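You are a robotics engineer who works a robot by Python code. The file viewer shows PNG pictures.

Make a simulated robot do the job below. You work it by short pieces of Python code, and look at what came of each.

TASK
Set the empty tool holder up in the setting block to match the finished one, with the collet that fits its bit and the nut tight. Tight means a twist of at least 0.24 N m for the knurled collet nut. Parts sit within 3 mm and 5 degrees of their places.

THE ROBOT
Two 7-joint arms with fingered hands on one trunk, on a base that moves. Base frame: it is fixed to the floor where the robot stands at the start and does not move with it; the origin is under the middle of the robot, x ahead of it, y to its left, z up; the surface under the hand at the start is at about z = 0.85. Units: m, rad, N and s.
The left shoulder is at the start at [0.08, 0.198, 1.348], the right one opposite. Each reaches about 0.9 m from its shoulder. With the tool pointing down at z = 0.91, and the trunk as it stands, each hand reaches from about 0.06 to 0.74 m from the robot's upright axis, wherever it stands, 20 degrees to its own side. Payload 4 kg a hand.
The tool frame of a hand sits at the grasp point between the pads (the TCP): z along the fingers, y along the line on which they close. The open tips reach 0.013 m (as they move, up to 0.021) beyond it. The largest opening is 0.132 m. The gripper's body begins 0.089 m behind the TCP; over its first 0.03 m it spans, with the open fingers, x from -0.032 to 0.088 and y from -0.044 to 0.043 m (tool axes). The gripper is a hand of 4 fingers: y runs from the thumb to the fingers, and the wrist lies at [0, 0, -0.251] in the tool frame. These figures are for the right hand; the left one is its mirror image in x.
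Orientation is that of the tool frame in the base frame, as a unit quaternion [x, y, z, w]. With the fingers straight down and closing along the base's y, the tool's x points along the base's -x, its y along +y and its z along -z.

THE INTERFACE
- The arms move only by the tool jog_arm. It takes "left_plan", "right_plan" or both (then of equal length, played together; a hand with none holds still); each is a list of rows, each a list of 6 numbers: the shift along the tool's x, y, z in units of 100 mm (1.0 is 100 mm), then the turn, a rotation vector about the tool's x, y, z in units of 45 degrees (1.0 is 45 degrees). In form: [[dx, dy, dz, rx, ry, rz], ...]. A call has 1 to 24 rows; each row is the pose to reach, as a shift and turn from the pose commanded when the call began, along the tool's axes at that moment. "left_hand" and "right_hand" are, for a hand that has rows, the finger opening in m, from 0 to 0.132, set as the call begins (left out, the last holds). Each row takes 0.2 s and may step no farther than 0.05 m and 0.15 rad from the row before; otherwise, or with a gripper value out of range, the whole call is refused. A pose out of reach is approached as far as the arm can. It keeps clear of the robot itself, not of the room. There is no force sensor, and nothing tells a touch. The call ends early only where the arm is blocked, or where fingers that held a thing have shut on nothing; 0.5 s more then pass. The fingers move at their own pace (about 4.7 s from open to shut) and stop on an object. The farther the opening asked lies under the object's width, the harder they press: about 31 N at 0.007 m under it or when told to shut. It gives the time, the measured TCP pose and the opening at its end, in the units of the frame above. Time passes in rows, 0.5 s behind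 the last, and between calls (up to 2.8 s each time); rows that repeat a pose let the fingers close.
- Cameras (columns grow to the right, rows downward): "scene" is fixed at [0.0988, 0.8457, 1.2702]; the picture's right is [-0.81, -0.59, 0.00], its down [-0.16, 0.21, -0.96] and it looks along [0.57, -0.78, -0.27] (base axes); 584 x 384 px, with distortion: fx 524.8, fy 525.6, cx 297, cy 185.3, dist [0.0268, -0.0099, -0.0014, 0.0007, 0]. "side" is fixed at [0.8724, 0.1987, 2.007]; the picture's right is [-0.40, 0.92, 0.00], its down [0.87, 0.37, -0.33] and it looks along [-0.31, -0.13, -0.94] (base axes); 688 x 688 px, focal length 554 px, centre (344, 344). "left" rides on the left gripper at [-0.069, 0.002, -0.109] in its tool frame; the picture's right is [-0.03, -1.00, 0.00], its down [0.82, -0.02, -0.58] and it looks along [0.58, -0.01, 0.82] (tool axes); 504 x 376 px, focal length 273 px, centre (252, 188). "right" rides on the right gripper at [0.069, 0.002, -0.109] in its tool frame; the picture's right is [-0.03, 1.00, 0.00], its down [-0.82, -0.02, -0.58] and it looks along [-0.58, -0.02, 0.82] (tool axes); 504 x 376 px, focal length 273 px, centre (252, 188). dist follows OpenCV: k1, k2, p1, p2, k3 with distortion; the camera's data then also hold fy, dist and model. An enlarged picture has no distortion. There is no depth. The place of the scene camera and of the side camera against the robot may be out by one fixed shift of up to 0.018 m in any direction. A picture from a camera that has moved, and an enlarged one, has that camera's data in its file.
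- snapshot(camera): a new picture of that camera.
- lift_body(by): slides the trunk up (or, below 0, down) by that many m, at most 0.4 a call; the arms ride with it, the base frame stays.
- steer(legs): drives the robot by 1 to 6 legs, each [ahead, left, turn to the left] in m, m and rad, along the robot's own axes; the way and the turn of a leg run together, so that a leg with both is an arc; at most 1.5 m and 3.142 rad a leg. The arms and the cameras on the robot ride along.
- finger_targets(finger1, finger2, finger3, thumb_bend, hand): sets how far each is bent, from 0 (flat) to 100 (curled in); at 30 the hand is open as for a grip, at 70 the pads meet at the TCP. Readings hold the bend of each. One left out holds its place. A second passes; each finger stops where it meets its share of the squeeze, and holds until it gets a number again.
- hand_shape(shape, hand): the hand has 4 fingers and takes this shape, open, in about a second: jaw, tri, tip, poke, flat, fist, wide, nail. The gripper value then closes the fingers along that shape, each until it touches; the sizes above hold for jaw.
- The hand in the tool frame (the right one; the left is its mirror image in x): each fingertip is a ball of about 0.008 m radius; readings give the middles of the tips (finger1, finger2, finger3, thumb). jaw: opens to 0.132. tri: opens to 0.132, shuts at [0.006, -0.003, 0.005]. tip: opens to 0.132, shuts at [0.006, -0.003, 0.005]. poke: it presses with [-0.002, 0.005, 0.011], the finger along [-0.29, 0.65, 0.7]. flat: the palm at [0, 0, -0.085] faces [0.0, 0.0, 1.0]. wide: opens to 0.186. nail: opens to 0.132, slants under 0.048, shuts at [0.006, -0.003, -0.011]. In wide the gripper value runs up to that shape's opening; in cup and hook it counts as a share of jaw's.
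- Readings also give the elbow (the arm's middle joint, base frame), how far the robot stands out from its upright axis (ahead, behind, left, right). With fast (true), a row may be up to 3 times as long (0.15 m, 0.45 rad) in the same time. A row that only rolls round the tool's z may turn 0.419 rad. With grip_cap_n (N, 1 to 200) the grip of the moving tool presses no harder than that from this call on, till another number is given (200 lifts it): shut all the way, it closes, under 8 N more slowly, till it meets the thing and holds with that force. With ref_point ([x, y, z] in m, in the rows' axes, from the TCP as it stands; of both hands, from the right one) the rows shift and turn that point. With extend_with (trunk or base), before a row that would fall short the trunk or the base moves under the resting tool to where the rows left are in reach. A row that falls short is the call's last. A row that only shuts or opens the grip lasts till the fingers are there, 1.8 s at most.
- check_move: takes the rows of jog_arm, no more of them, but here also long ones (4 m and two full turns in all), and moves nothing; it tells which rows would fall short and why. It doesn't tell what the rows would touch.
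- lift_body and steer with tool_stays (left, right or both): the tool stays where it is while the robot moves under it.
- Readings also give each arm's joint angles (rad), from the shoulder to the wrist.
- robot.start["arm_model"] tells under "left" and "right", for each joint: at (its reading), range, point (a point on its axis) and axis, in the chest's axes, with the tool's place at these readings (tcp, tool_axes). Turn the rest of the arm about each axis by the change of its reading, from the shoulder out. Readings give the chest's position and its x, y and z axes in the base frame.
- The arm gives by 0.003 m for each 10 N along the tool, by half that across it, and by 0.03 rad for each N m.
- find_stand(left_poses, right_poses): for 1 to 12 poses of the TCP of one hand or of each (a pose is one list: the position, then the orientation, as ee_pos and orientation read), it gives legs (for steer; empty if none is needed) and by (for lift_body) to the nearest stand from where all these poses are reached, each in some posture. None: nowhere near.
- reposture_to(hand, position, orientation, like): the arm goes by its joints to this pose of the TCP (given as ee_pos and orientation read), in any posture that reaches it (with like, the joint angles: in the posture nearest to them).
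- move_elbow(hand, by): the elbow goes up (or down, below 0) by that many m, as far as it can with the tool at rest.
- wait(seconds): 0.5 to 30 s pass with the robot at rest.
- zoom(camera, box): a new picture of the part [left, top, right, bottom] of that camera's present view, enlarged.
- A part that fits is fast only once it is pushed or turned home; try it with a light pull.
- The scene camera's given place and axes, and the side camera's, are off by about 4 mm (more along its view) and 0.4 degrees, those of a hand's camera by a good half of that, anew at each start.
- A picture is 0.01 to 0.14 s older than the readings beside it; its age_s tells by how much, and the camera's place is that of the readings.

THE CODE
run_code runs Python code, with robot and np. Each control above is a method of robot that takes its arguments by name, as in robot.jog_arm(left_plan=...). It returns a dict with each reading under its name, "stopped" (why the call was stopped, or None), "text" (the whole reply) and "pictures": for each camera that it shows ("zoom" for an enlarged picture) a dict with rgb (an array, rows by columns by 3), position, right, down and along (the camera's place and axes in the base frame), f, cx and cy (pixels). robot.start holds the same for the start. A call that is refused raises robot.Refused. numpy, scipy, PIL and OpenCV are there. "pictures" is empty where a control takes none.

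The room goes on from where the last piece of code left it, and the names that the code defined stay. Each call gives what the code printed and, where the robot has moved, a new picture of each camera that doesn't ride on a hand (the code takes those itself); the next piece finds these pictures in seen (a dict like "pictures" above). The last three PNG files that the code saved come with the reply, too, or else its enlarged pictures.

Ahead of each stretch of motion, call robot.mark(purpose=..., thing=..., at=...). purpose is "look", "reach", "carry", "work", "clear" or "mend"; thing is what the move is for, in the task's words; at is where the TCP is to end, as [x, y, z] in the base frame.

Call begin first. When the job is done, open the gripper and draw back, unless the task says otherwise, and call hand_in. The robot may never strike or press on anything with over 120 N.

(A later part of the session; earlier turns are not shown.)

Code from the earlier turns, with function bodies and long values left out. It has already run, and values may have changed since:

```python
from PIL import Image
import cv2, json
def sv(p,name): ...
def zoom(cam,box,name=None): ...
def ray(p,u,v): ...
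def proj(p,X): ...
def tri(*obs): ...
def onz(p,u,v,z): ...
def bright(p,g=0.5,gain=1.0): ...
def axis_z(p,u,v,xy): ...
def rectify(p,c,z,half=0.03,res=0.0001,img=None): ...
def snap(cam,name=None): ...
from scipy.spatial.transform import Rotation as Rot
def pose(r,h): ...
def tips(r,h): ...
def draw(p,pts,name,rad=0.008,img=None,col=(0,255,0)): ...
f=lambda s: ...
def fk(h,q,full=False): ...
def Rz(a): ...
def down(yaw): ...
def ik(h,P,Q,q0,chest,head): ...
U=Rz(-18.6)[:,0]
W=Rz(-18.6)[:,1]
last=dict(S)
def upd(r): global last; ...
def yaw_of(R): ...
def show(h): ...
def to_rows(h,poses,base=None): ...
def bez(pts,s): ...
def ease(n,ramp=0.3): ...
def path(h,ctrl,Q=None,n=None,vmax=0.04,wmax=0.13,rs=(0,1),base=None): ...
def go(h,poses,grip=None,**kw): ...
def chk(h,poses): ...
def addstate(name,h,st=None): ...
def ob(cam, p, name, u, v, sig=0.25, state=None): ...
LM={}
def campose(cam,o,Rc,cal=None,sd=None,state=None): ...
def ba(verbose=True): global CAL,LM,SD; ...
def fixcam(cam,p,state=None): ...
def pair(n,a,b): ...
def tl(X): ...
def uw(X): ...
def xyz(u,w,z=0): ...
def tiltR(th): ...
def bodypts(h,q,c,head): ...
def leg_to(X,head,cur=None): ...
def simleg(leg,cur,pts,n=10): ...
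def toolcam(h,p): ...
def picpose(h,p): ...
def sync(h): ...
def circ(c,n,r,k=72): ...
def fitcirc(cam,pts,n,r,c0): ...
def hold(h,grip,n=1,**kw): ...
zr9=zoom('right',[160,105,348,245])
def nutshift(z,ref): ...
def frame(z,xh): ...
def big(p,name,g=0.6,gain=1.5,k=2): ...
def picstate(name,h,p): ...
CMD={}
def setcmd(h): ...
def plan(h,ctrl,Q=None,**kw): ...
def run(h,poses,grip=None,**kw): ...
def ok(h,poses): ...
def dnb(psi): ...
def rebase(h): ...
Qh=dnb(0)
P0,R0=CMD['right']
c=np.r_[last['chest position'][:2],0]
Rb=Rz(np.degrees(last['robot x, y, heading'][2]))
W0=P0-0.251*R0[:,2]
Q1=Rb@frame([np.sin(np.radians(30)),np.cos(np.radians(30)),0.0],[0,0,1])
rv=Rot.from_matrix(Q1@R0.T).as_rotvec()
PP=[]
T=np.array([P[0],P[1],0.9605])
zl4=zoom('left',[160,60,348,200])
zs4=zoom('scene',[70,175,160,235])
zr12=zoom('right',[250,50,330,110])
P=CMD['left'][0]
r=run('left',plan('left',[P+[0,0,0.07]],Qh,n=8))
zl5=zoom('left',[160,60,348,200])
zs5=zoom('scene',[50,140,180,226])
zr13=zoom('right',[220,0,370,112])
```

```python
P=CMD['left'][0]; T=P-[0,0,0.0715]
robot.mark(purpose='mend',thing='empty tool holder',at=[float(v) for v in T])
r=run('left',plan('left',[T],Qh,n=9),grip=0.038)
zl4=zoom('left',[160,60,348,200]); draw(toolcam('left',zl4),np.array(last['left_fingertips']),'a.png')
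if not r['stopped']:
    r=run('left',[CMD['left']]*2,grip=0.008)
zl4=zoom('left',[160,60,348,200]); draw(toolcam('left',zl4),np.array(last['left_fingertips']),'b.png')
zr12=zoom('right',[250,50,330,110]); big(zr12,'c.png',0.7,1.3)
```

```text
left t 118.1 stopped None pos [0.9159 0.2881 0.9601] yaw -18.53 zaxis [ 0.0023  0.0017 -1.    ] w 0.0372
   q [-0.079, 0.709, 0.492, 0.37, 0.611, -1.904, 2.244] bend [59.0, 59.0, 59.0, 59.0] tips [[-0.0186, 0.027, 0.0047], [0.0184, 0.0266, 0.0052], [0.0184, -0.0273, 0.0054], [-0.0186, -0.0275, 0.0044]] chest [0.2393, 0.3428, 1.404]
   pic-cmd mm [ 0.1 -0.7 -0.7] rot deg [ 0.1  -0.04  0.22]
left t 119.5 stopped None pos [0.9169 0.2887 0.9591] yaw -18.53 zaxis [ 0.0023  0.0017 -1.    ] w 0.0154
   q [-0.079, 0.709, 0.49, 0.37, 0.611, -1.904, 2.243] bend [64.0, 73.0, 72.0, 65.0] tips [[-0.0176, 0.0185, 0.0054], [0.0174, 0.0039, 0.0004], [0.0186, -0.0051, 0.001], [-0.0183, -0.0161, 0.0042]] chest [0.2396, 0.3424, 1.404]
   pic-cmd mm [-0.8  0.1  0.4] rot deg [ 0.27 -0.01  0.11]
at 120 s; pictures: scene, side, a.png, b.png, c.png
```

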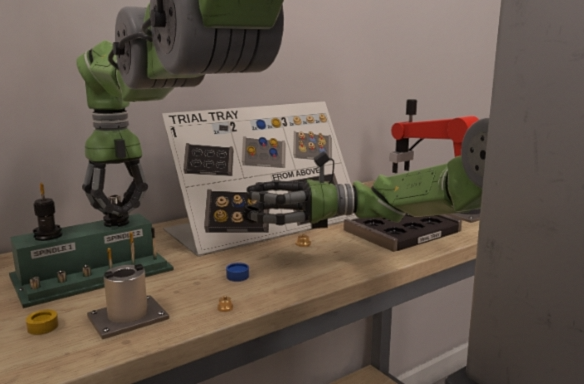

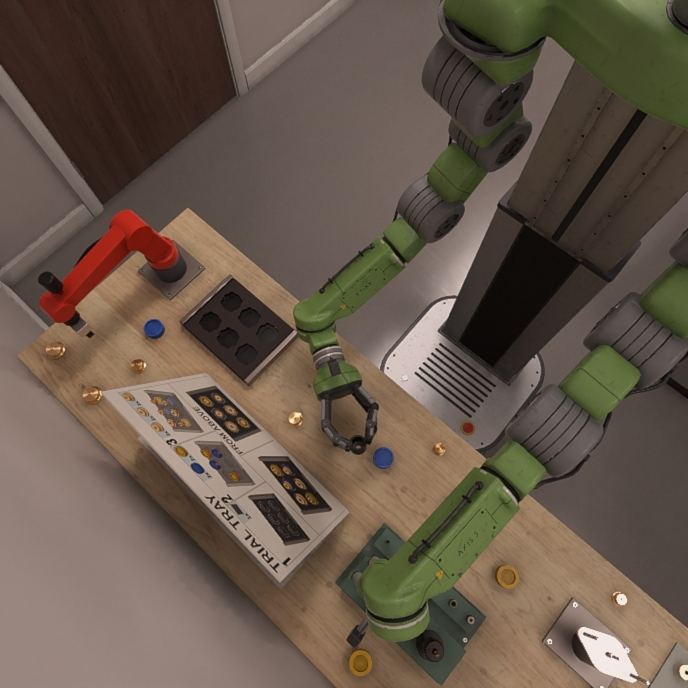

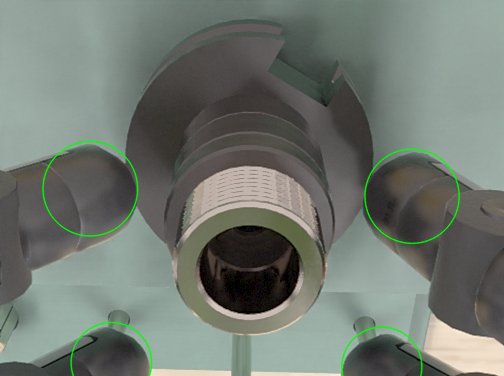

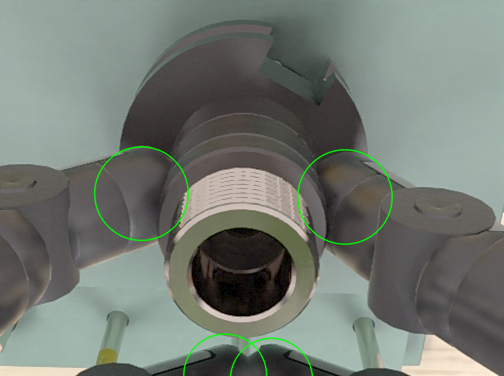

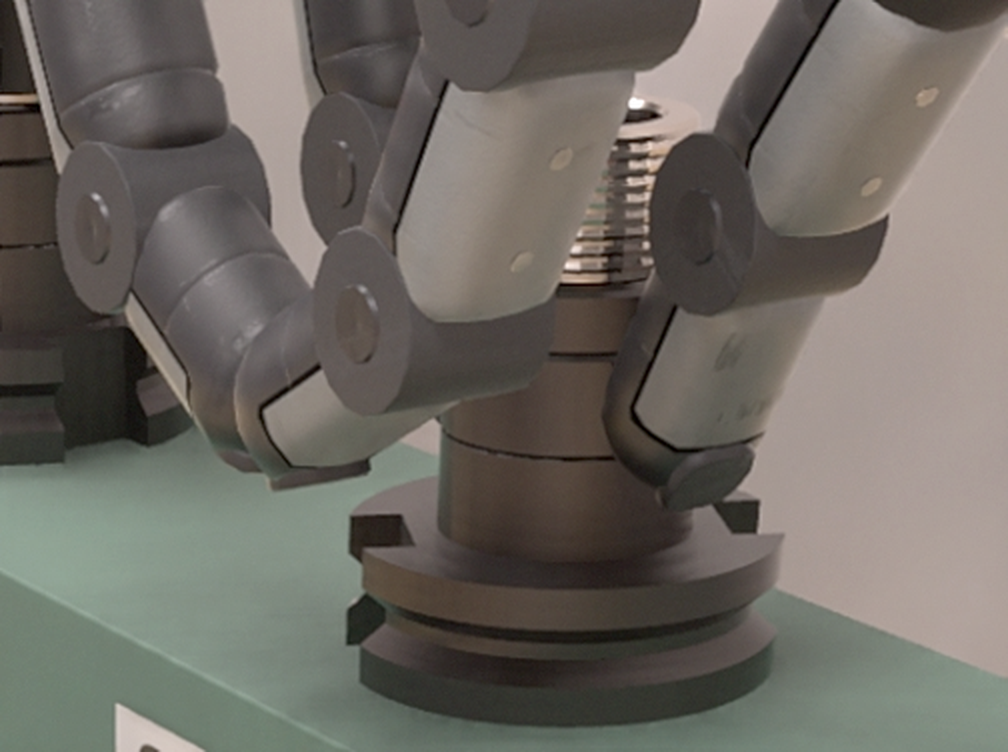

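```python
def tshift(z,ref,box,g=0.6):
    x0,y0,x1,y1=box
    a=cv2.cvtColor(bright(ref,g,1.5),cv2.COLOR_RGB2GRAY)[y0:y1,x0:x1]; b=cv2.cvtColor(bright(z,g,1.5),cv2.COLOR_RGB2GRAY)
    m=cv2.matchTemplate(b,a,cv2.TM_CCOEFF_NORMED); _,v,_,l=cv2.minMaxLoc(m); return l[0]-x0,l[1]-y0,round(v,2)
P=CMD['left'][0]
robot.mark(purpose='carry',thing='empty tool holder',at=[0.731,0.432,0.961])
r=run('left',plan('left',[P+[0,0,0.015]],Qh,n=4))
zl5=zoom('left',[160,60,348,200]); s=tshift(zl5,zl4,(170,170,320,330)); print(s)
if abs(s[1])<10 and s[2]>0.7:
    r=run('left',plan('left',[P+[0,0,0.07]],Qh,n=8))
    zl5=zoom('left',[160,60,348,200]); print(tshift(zl5,zl4,(170,170,320,330)))
draw(toolcam('left',zl5),np.array(last['left_fingertips']),'a.png')
zs5=zoom('scene',[50,150,180,236]); big(zs5,'b.png')
zr13=zoom('right',[220,0,370,112]); big(zr13,'c.png',0.7,1.3)
```

```text
left t 120.6 stopped None pos [0.9176 0.288  0.9739] yaw -18.64 zaxis [ 0.  0. -1.] w 0.0153
   q [-0.079, 0.691, 0.546, 0.367, 0.635, -1.953, 2.269] bend [64.0, 73.0, 72.0, 65.0] tips [[-0.0176, 0.0185, 0.0054], [0.0174, 0.0039, 0.0004], [0.0186, -0.0051, 0.001], [-0.0183, -0.0161, 0.0042]] chest [0.2403, 0.3425, 1.404]
   pic-cmd mm [ 0.2  0.6 -0.3] rot deg [0.2  0.03 0.17]
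(-1, 2, 0.96)
left t 122.4 stopped None pos [0.9152 0.2883 1.0285] yaw -18.64 zaxis [ 0.  0. -1.] w 0.0153
   q [-0.079, 0.668, 0.717, 0.321, 0.719, -2.107, 2.351] bend [64.0, 73.0, 72.0, 65.0] tips [[-0.0176, 0.0185, 0.0054], [0.0174, 0.0039, 0.0004], [0.0186, -0.0051, 0.001], [-0.0183, -0.0161, 0.0042]] chest [0.2404, 0.3425, 1.404]
   pic-cmd mm [-0.3  1.7 -1.4] rot deg [ 0.2  -0.07  0.1 ]
(-1, 2, 0.93)
at 122 s; pictures: scene, side, a.png, b.png, c.png
```

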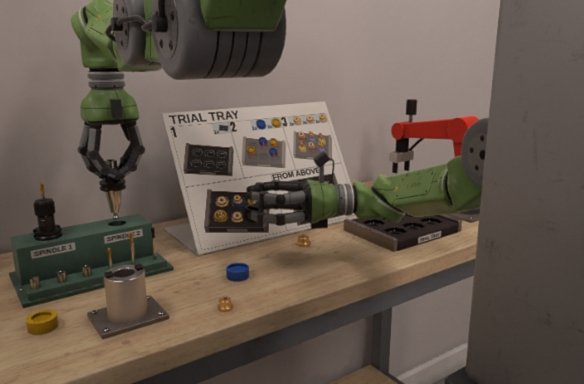

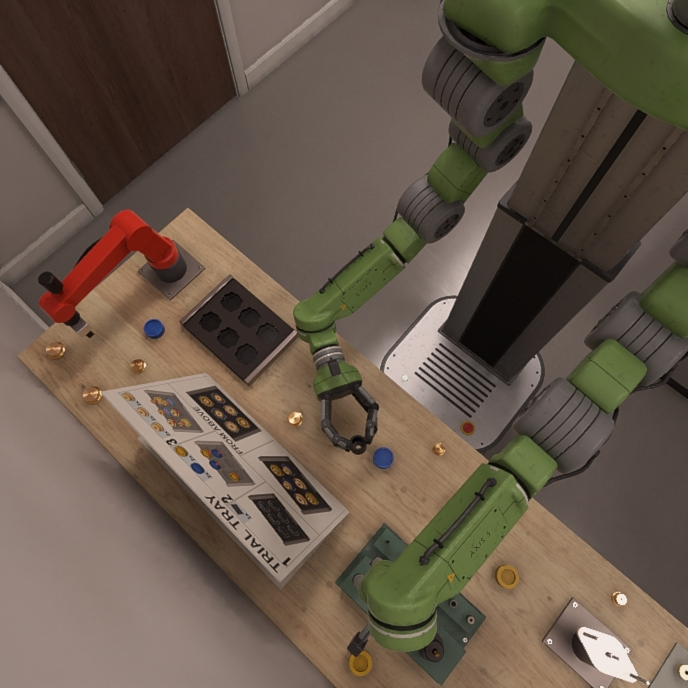

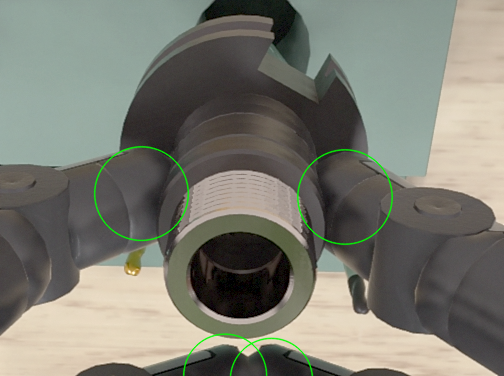

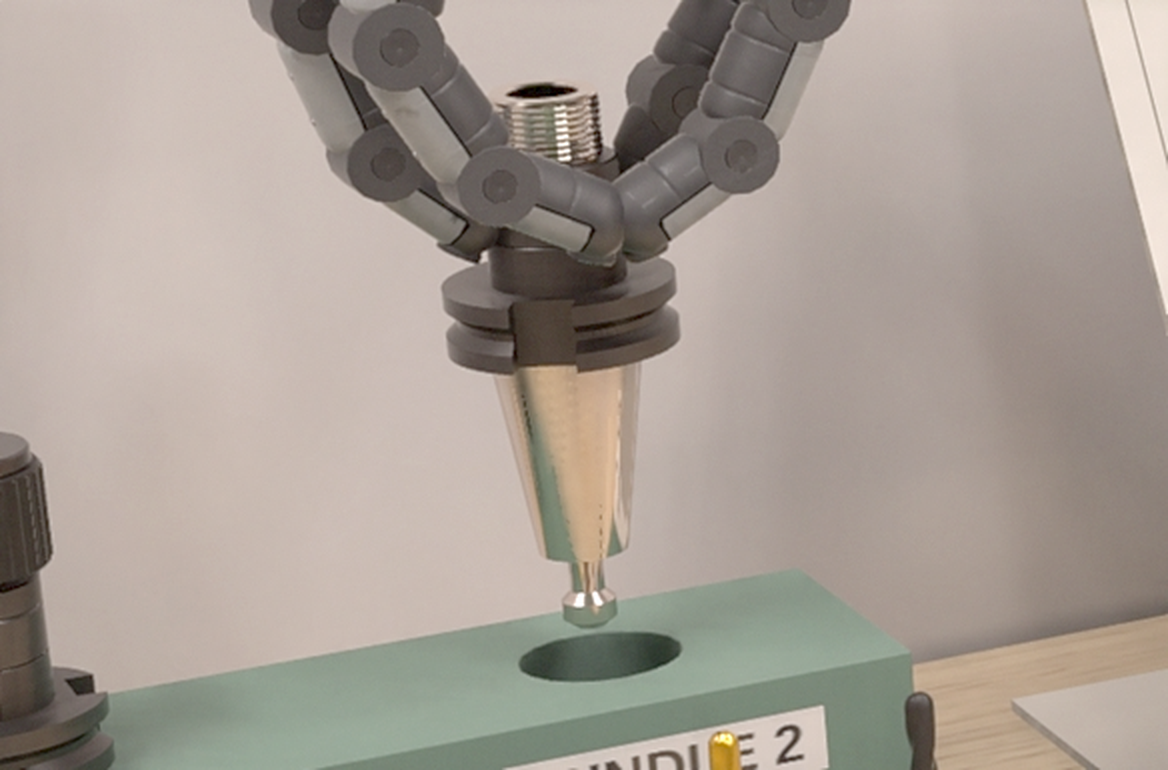

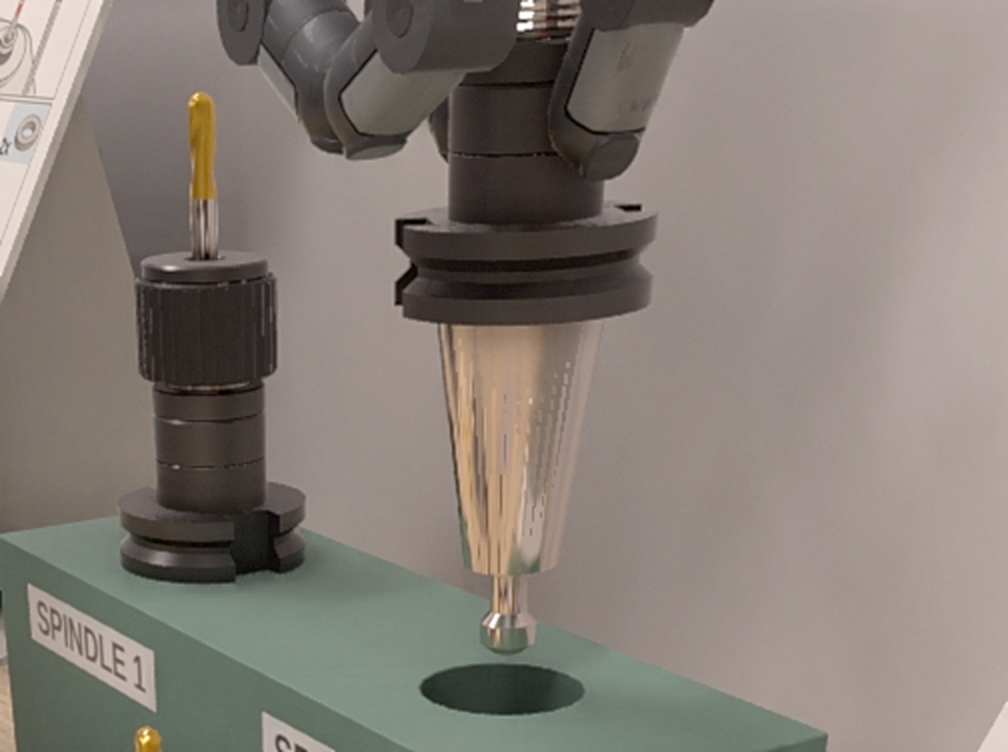

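```python
zl6=zoom('left',[196,60,308,144]); big(zl6,'a.png',0.55,1.6)
zl6b=zoom('left',[196,115,308,199]); big(zl6b,'b.png',0.55,1.6)
```

```text
at 122 s; pictures: a.png, b.png
```

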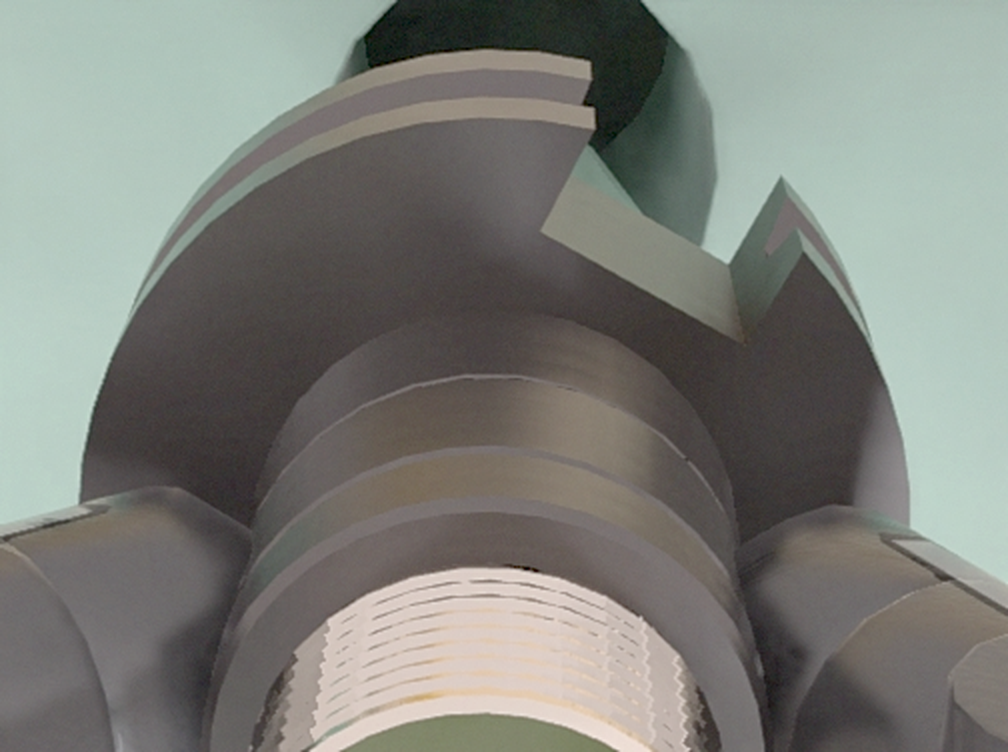

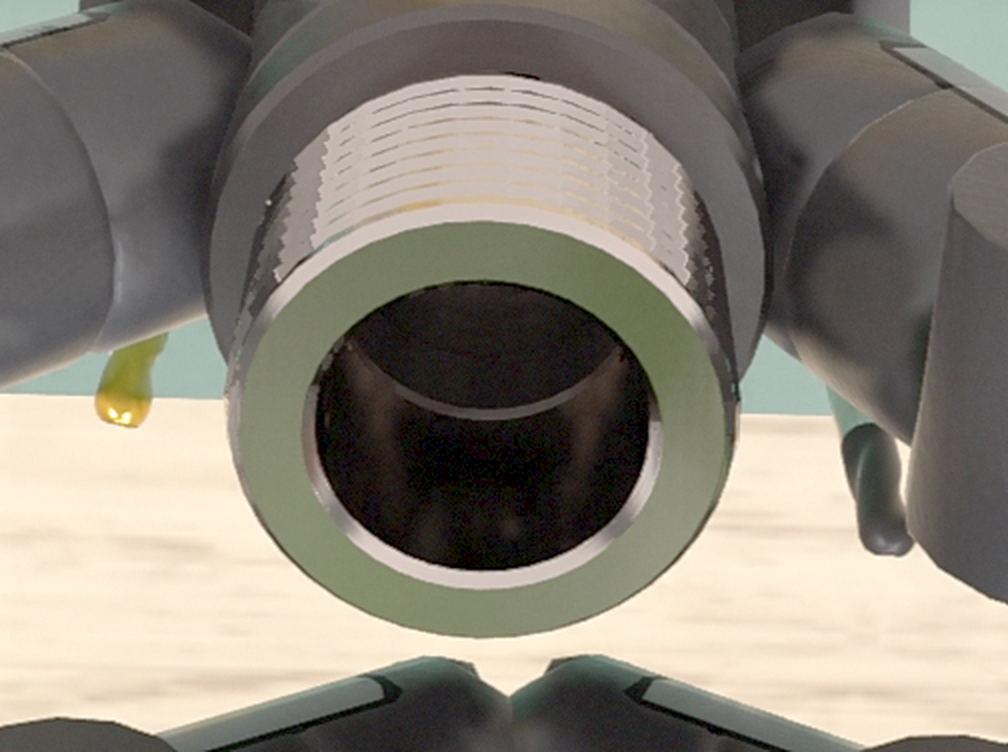

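```python
A=toolcam('left',zl6)
c,e=fitcirc(A,np.array([(81,490),(95,390),(140,300),(250,198),(480,117),(595,127),(803,251),(880,380),(909,500)])/2,[0,0,1],0.023,[-0.018,0,0.021]); print('flange',c,e)
cs=[onz(A,u/2,v/2,c[2]) for u,v in [(595,127),(541,231),(744,344),(803,251)]]; print(np.array(cs)-c)
m=(cs[0]+cs[3])/2-c; t=(cs[3]-cs[0])+(cs[2]-cs[1])
a1=np.degrees(np.arctan2(m[1],m[0])); a2=np.degrees(np.arctan2(t[1],t[0]))-90; print('slot dir in tool',a1,a2,'width',np.linalg.norm(t)/2)
Xt=onz(toolcam('left',zl6b),483/2,436/2,c[2]-0.041); print('top',Xt)
sdir=np.array([np.cos(np.radians((a1+a2)/2)),np.sin(np.radians((a1+a2)/2)),0])
w=Qh@sdir; az=np.degrees(np.arctan2(w[1],w[0])); k=LM['key_r']-LM['key_l']; kz=np.degrees(np.arctan2(k[1],k[0])); print(az,kz)
HF=c.copy()
Qb=Rz(-108.6-az)@Qh; print(yaw_of(Qb))
B=LM['blk']
T=np.array([B[0],B[1],0])-Qb@np.array([HF[0],HF[1],0]); T[2]=1.012
P=CMD['left'][0]
pp=plan('left',[P+[0,0,0.02],P*0.6+T*0.4+[0,0,0.03],[T[0],T[1],1.05],[T[0],T[1],1.05],[T[0],T[1],1.045],[T[0],T[1],1.03]],Qb,n=14)
print([uw(p+Qq@HF).round(3) for p,Qq in pp])
if ok('left',pp):
    r=run('left',pp)
    zl7=zoom('left',[160,20,348,160]); big(zl7,'a.png',0.7,1.3)
    zs7=zoom('scene',[40,195,200,300]); big(zs7,'b.png')
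    zr14=zoom('right',[20,20,200,155]); big(zr14,'c.png',0.7,1.3)
```

```text
flange [-0.0175  0.0011  0.0186] [-0.14  0.17  0.13 -0.25  0.01  0.11  0.02 -0.13  0.07]
[[-0.0226 -0.0047  0.    ]
 [-0.0175 -0.0021  0.    ]
 [-0.012  -0.013   0.    ]
 [-0.0168 -0.0157  0.    ]]
slot dir in tool -152.6614999511788 -152.64724639562525 width 0.01236308655848751
top [-0.0173  0.0014 -0.0224]
-45.94562682659799 -109.64011224958014
-81.254373173402
[array([0.793, 0.566, 1.013]), array([0.786, 0.568, 1.018]), array([0.773, 0.572, 1.023]), array([0.753, 0.577, 1.026]), array([0.728, 0.583, 1.028]), array([0.703, 0.59 , 1.029]), array([0.678, 0.597, 1.03 ]), array([0.653, 0.603, 1.031]), array([0.628, 0.61 , 1.031]), array([0.602, 0.617, 1.03 ]), array([0.581, 0.623, 1.028]), array([0.567, 0.627, 1.023]), array([0.565, 0.627, 1.014]), array([0.565, 0.627, 1.011])]
every row is in reach
left fingertips at the last pose, as now bent (base frame): [[0.751, 0.416, 1.025], [0.732, 0.45, 1.03], [0.723, 0.448, 1.029], [0.718, 0.411, 1.025]]
left t 126.3 stopped None pos [0.7303 0.4322 1.029 ] yaw -81.24 zaxis [ 0.0011  0.0043 -1.    ] w 0.0153
   q [0.096, -0.534, 1.471, 1.054, 1.091, -2.639, 1.457] bend [64.0, 73.0, 72.0, 65.0] tips [[-0.0176, 0.0185, 0.0054], [0.0174, 0.0039, 0.0004], [0.0186, -0.0051, 0.001], [-0.0183, -0.0161, 0.0042]] chest [0.2387, 0.3438, 1.4026]
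   pic-cmd mm [-0.7  1.3 -0.5] rot deg [ 0.39 -0.19  0.15]
at 126 s; pictures: scene, side, a.png, b.png, c.png
```

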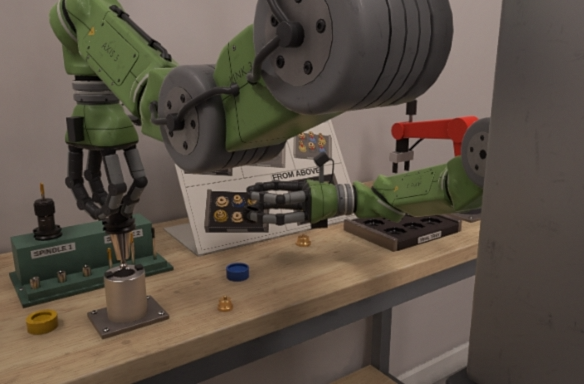

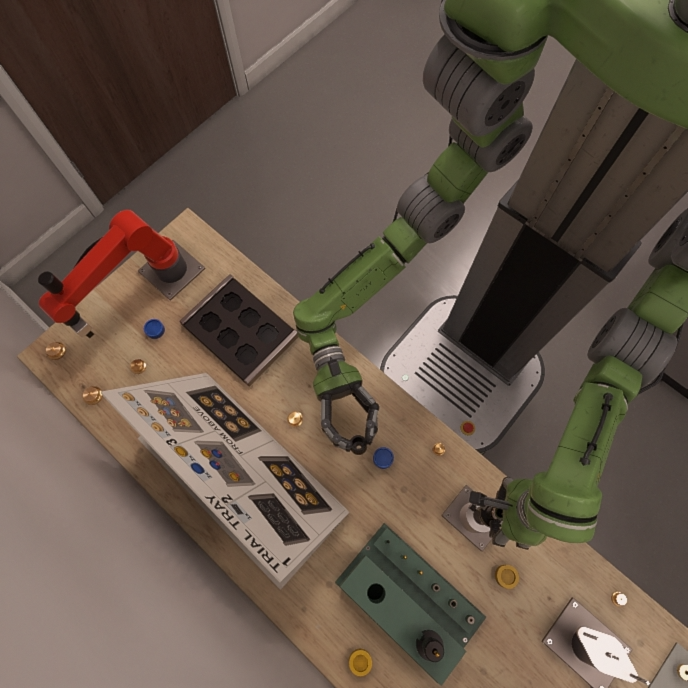

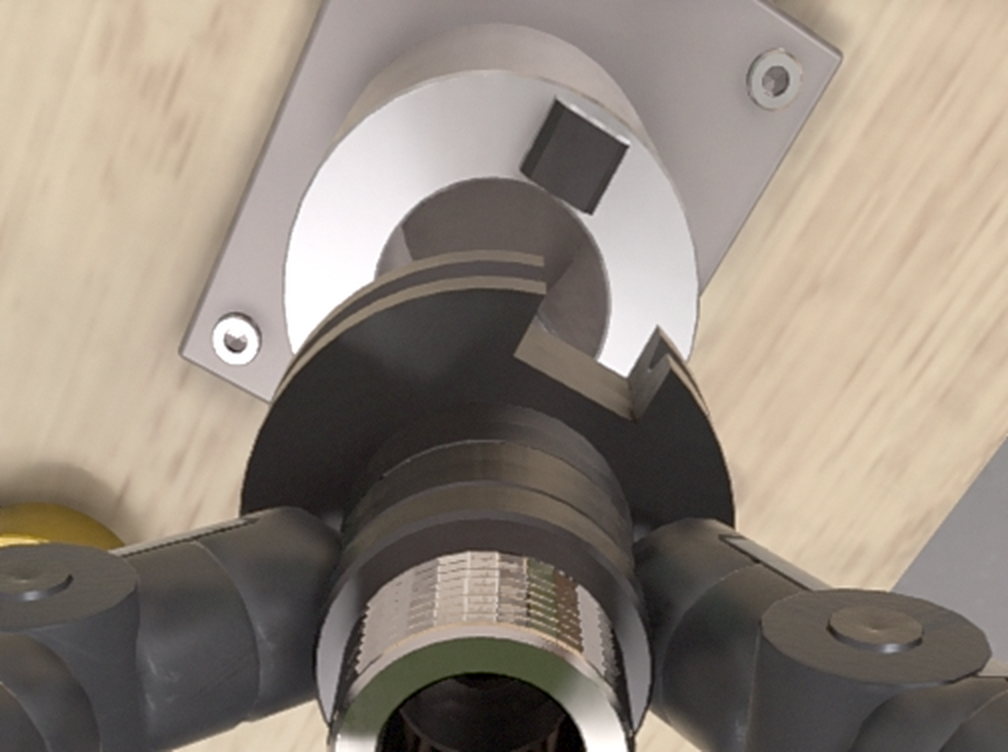

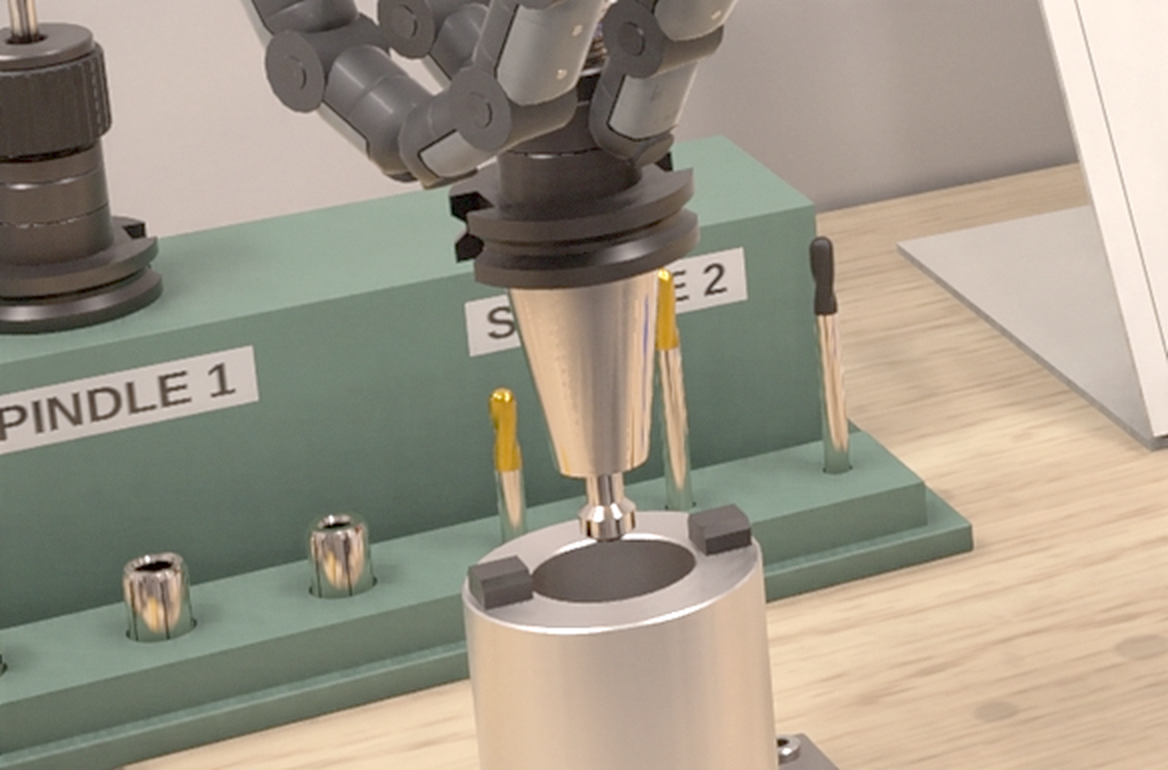

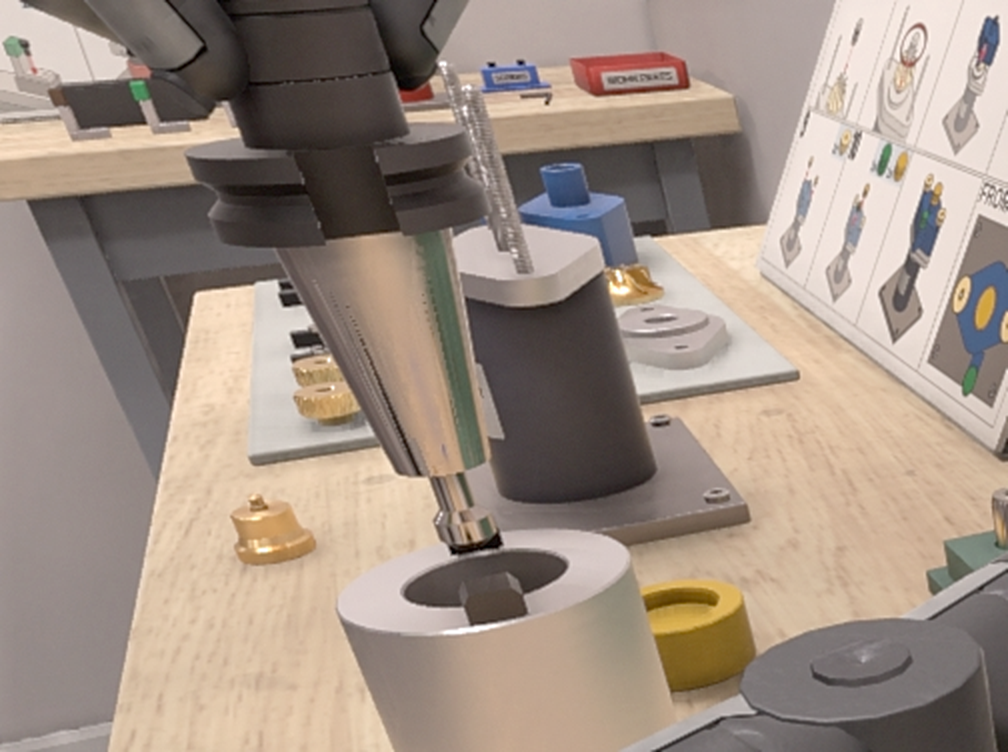

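```python
def plumb(cam,p,X0,z0,z1,half=0.035,res=0.00012,g=0.6,gain=1.5,state=None):
    q=fixcam(cam,p,state); d=np.r_[X0[:2]-q['position'][:2],0]; d/=np.linalg.norm(d); rt=np.array([d[1],-d[0],0])
    nw=int(2*half/res); nh=int((z1-z0)/res); i,j=np.mgrid[0:nh,0:nw]
    X=np.r_[X0[:2],0]+((j+0.5)*res-half)[...,None]*rt+(z1-(i+0.5)*res)[...,None]*np.array([0,0,1.])
    uv=proj(q,X).astype(np.float32); im=cv2.remap(bright(p,g,gain),uv[...,0]-0.5,uv[...,1]-0.5,cv2.INTER_CUBIC)
    for y in range(0,nh,12): im[y:y+4,nw//2]=(255,0,0)
    for z in np.arange(np.ceil(z0*200)/200,z1,0.005):
        y=int((z1-z)/res); cv2.line(im,(0,y),(12,y),(255,0,0),1); cv2.putText(im,'%d'%round(z*1000),(14,y+4),0,0.4,(255,0,0),1)
    return im,rt
def plumbxy(cam,p,X0,u,v,state=None):
    q=fixcam(cam,p,state); o,dd=ray(q,u,v); d=np.r_[X0[:2]-o[:2],0]; d/=np.linalg.norm(d); rt=np.array([d[1],-d[0],0])
    X=o+dd*((np.r_[X0[:2],0]-o)@d)/(dd@d); return round((X-np.r_[X0[:2],0])@rt*1000,2),round(X[2]*1000,2)
P,R=picpose('left',zl7); up=R.T@[0,0,1.]
A=toolcam('left',zl7)
cb,e=fitcirc(A,np.array([(283,290),(297,205),(350,127),(420,84),(495,69),(560,83),(640,145),(685,220),(699,300)])/2,up,0.0285,[-0.018,0,0.1]); print('block in tool',cb,e,'world',P+R@cb)
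print('flange world',P+R@HF, 'offset mm',((R@(cb-HF))*1000).round(2))
o,d=ray(A,574/2,155/2); K=o+d*((cb+up*0.007-o)@up)/(d@up); print('key dir',np.degrees(np.arctan2(*(K-cb)[[1,0]])))
print('scene',plumbxy('scene',zs7,B,614/2,570/2),plumbxy('scene',zs7,B,607.5/2,520/2),plumbxy('scene',zs7,B,602/2,465/2))
print('right',plumbxy('right',zr14,B,485/2,578/2),plumbxy('right',zr14,B,466/2,525/2),plumbxy('right',zr14,B,443/2,467/2),plumbxy('right',zr14,B,329/2,142/2))
a,_=plumb('scene',zs7,B,0.91,1.03,res=0.00017);b,_=plumb('right',zr14,B,0.91,1.03,res=0.00017); Image.fromarray(np.hstack([a,b])).save('a.png')
```

```text
block in tool [-0.0197  0.001   0.1004] [-0.17  0.09  0.03 -0.06  0.24  0.13 -0.43 -0.13  0.29] world [0.7349 0.4138 0.929 ]
flange world [0.7344 0.4155 1.0108] offset mm [  0.52  -1.63 -81.8 ]
key dir -153.11740803162925
scene (np.float64(0.19), np.float64(924.92)) (np.float64(-0.17), np.float64(935.96)) (np.float64(-0.25), np.float64(947.97))
right (np.float64(0.9), np.float64(924.0)) (np.float64(0.8), np.float64(935.62)) (np.float64(0.31), np.float64(947.86)) (np.float64(0.24), np.float64(1007.07))
at 126 s; pictures: a.png
```

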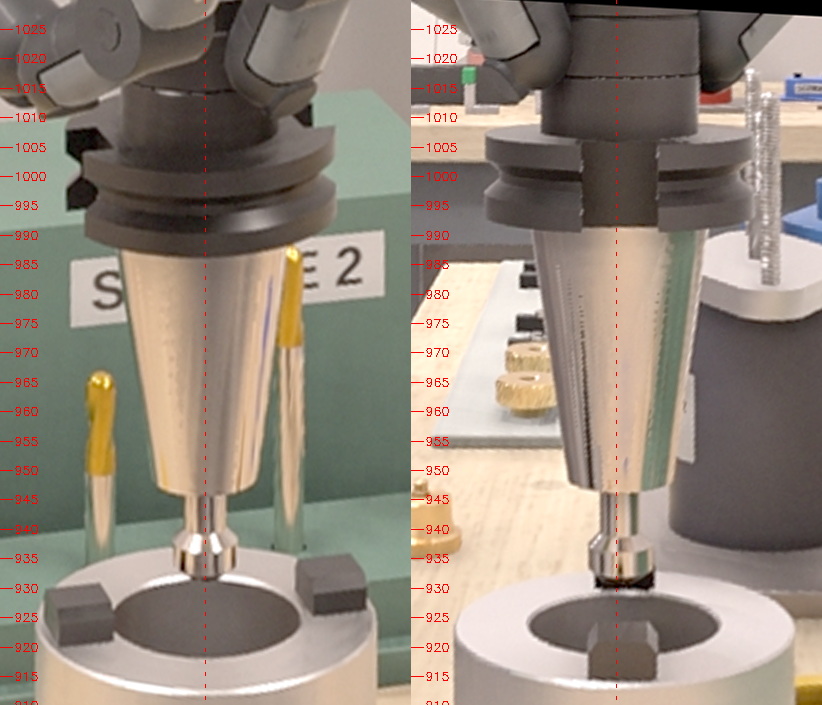

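```python
P=CMD['left'][0]+0.0006*U-0.0009*W
pp=plan('left',[P-[0,0,0.01],P-[0,0,0.03],P-[0,0,0.0715]],Qb,n=12)
r=run('left',pp)
zl8=zoom('left',[160,60,348,200]); big(zl8,'a.png',0.7,1.3); print(tshift(zl8,zl5,(170,170,320,330)))
zs8=zoom('scene',[70,225,180,297]); zr15=zoom('right',[40,60,160,150])
a,_=plumb('scene',zs8,B,0.905,0.99);b,_=plumb('right',zr15,B,0.905,0.99); Image.fromarray(np.hstack([a,b])).save('b.png')
```

```text
left t 129.2 stopped None pos [0.7327 0.4317 0.9638] yaw -81.24 zaxis [ 0.0043 -0.0011 -1.    ] w 0.0158
   q [0.096, -0.483, 1.241, 1.112, 0.89, -2.372, 1.253] bend [64.0, 73.0, 72.0, 65.0] tips [[-0.0178, 0.0186, 0.0052], [0.0174, 0.0039, 0.0004], [0.0186, -0.0051, 0.001], [-0.0178, -0.0156, 0.0049]] chest [0.2375, 0.3446, 1.4055]
   pic-cmd mm [-0.2  2.4  3.3] rot deg [ 0.05 -0.36  0.21]
(-10, 16, 0.79)
at 129 s; pictures: scene, side, a.png, b.png
```

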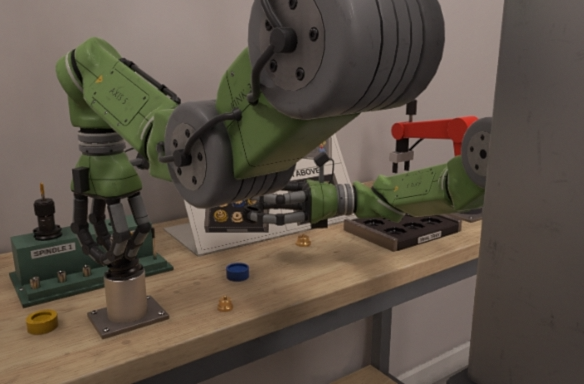

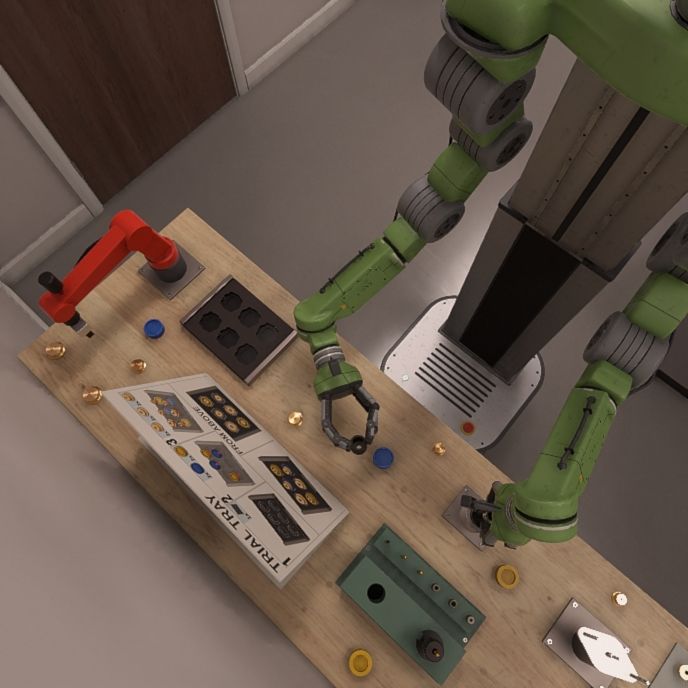

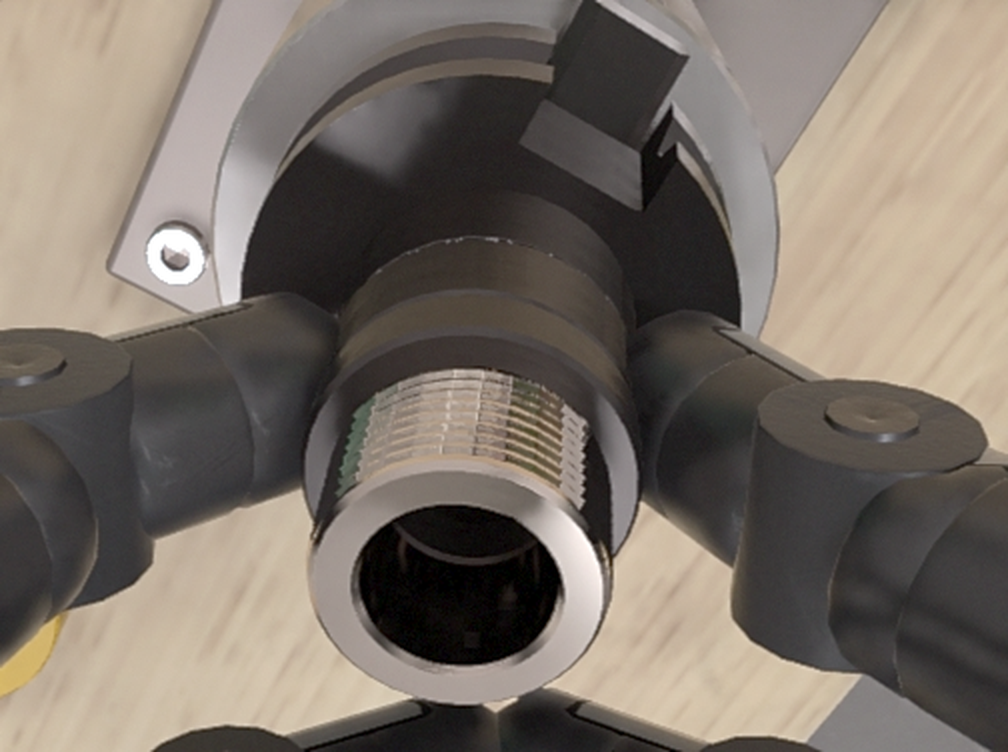

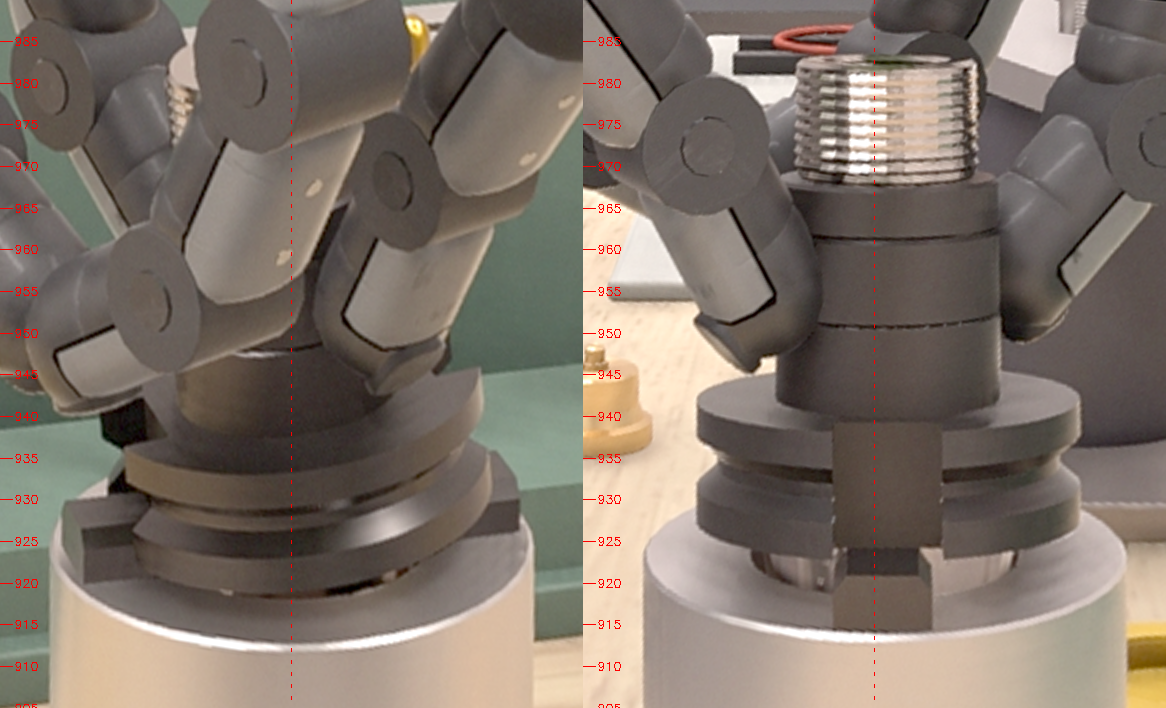

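```python
robot.mark(purpose='mend',thing='empty tool holder',at=[0.733,0.432,0.959])
P=CMD['left'][0]
r=run('left',plan('left',[P+[0,0,0.005],P+[0,0,0.008]+0.001*W],Qb,n=3))
zl8=zoom('left',[160,60,348,200]); big(zl8,'a.png',0.7,1.3); print(tshift(zl8,zl5,(170,170,320,330)))
def two(z0=0.905,z1=0.99,sb=[70,225,180,297],rb=[40,60,160,150],name='b.png',**k):
    global zsv,zrv
    zsv=zoom('scene',sb); zrv=zoom('right',rb)
    a,_=plumb('scene',zsv,B,z0,z1,**k);b,_=plumb('right',zrv,B,z0,z1,**k); Image.fromarray(np.hstack([a,b])).save(name)
two()
```

```text
left t 130.2 stopped None pos [0.7306 0.4314 0.965 ] yaw -81.24 zaxis [ 0.0013  0.0015 -1.    ] w 0.0154
   q [0.094, -0.494, 1.258, 1.11, 0.899, -2.384, 1.264] bend [64.0, 73.0, 72.0, 65.0] tips [[-0.0181, 0.0181, 0.0052], [0.0174, 0.0039, 0.0004], [0.0186, -0.0051, 0.001], [-0.0178, -0.0156, 0.0049]] chest [0.2389, 0.3429, 1.4044]
   pic-cmd mm [-0.4 -0.5 -1.5] rot deg [ 0.25 -0.23  0.13]
(-2, -3, 0.74)
at 130 s; pictures: scene, side, a.png, b.png
```

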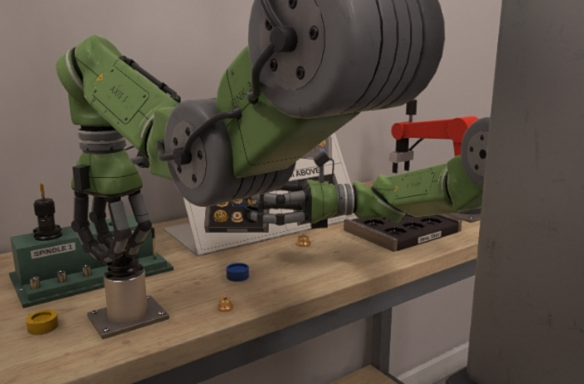

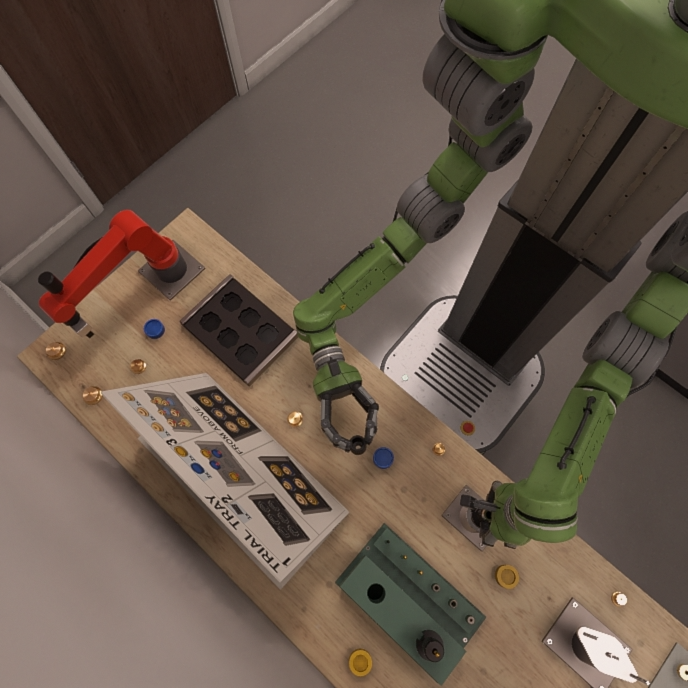

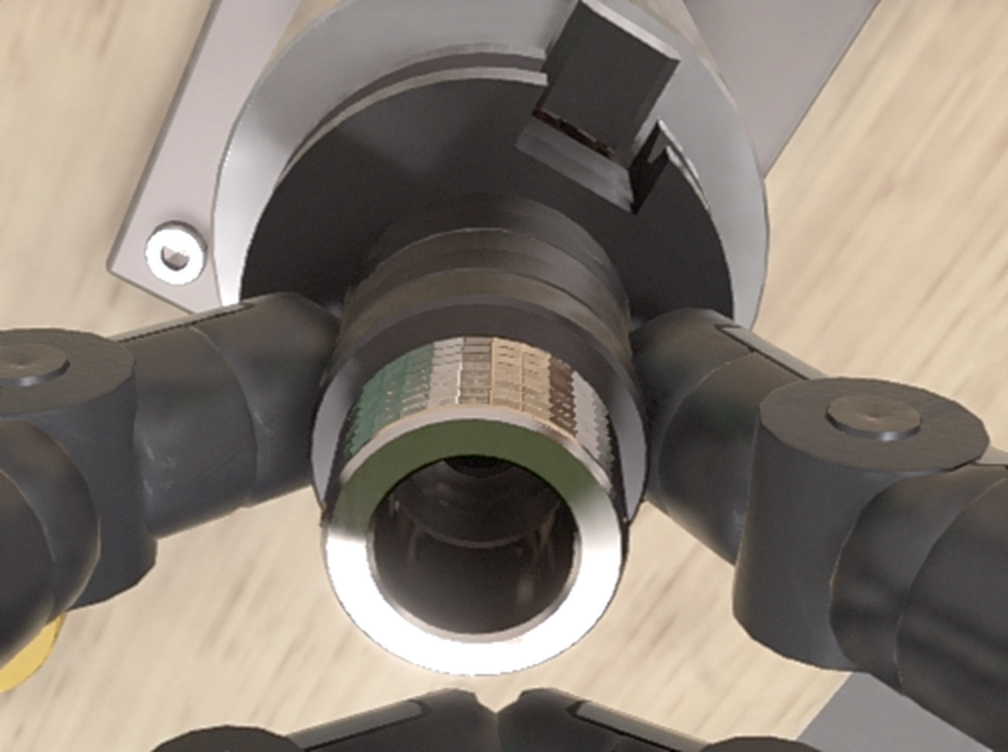

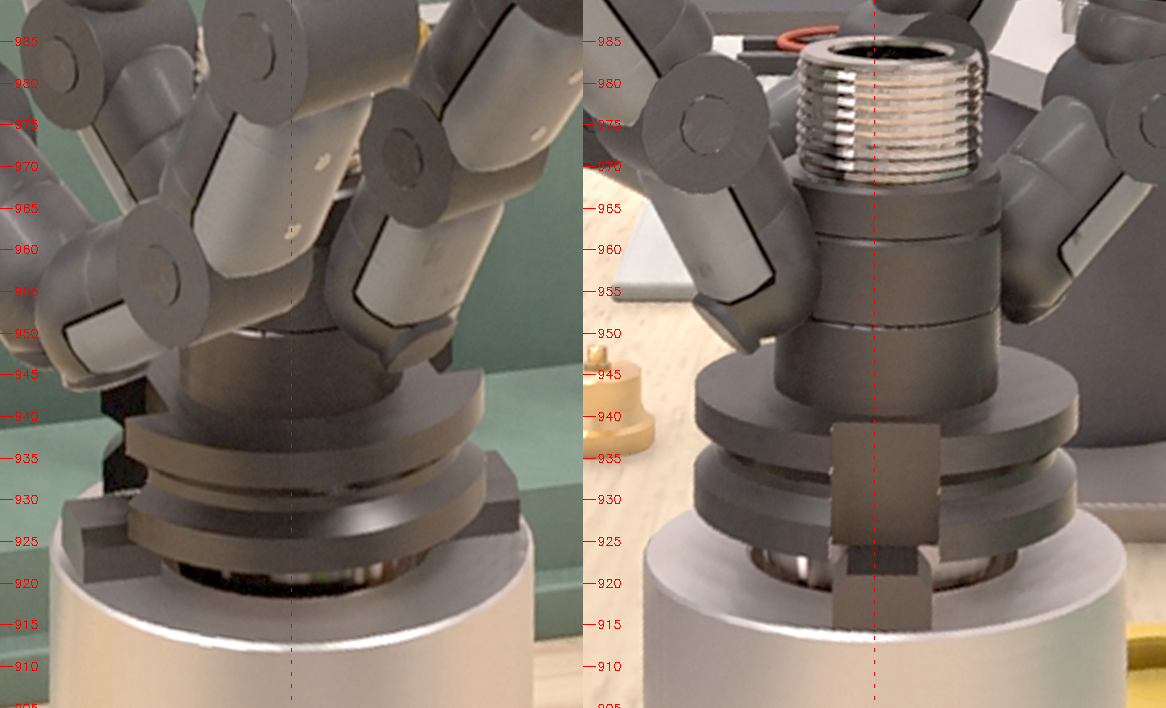

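```python
robot.mark(purpose='carry',thing='empty tool holder',at=[0.731,0.4315,0.958])
P=CMD['left'][0]
r=run('left',plan('left',[P-[0,0,0.009]],Qb,n=5))
zl8=zoom('left',[160,60,348,200]); big(zl8,'a.png',0.7,1.3); print(tshift(zl8,zl5,(170,170,320,330)))
two()
```

```text
left t 131.3 stopped None pos [0.7302 0.4313 0.9587] yaw -81.24 zaxis [ 0.0041  0.0017 -1.    ] w 0.0159
   q [0.094, -0.485, 1.236, 1.114, 0.88, -2.36, 1.246] bend [64.0, 73.0, 72.0, 65.0] tips [[-0.0181, 0.0181, 0.0052], [0.0174, 0.0039, 0.0004], [0.0186, -0.0051, 0.001], [-0.0178, -0.0156, 0.0049]] chest [0.2383, 0.3428, 1.4051]
   pic-cmd mm [-0.8 -0.4  1.8] rot deg [ 0.18 -0.31  0.17]
(0, -2, 0.72)
at 131 s; pictures: scene, side, a.png, b.png
```

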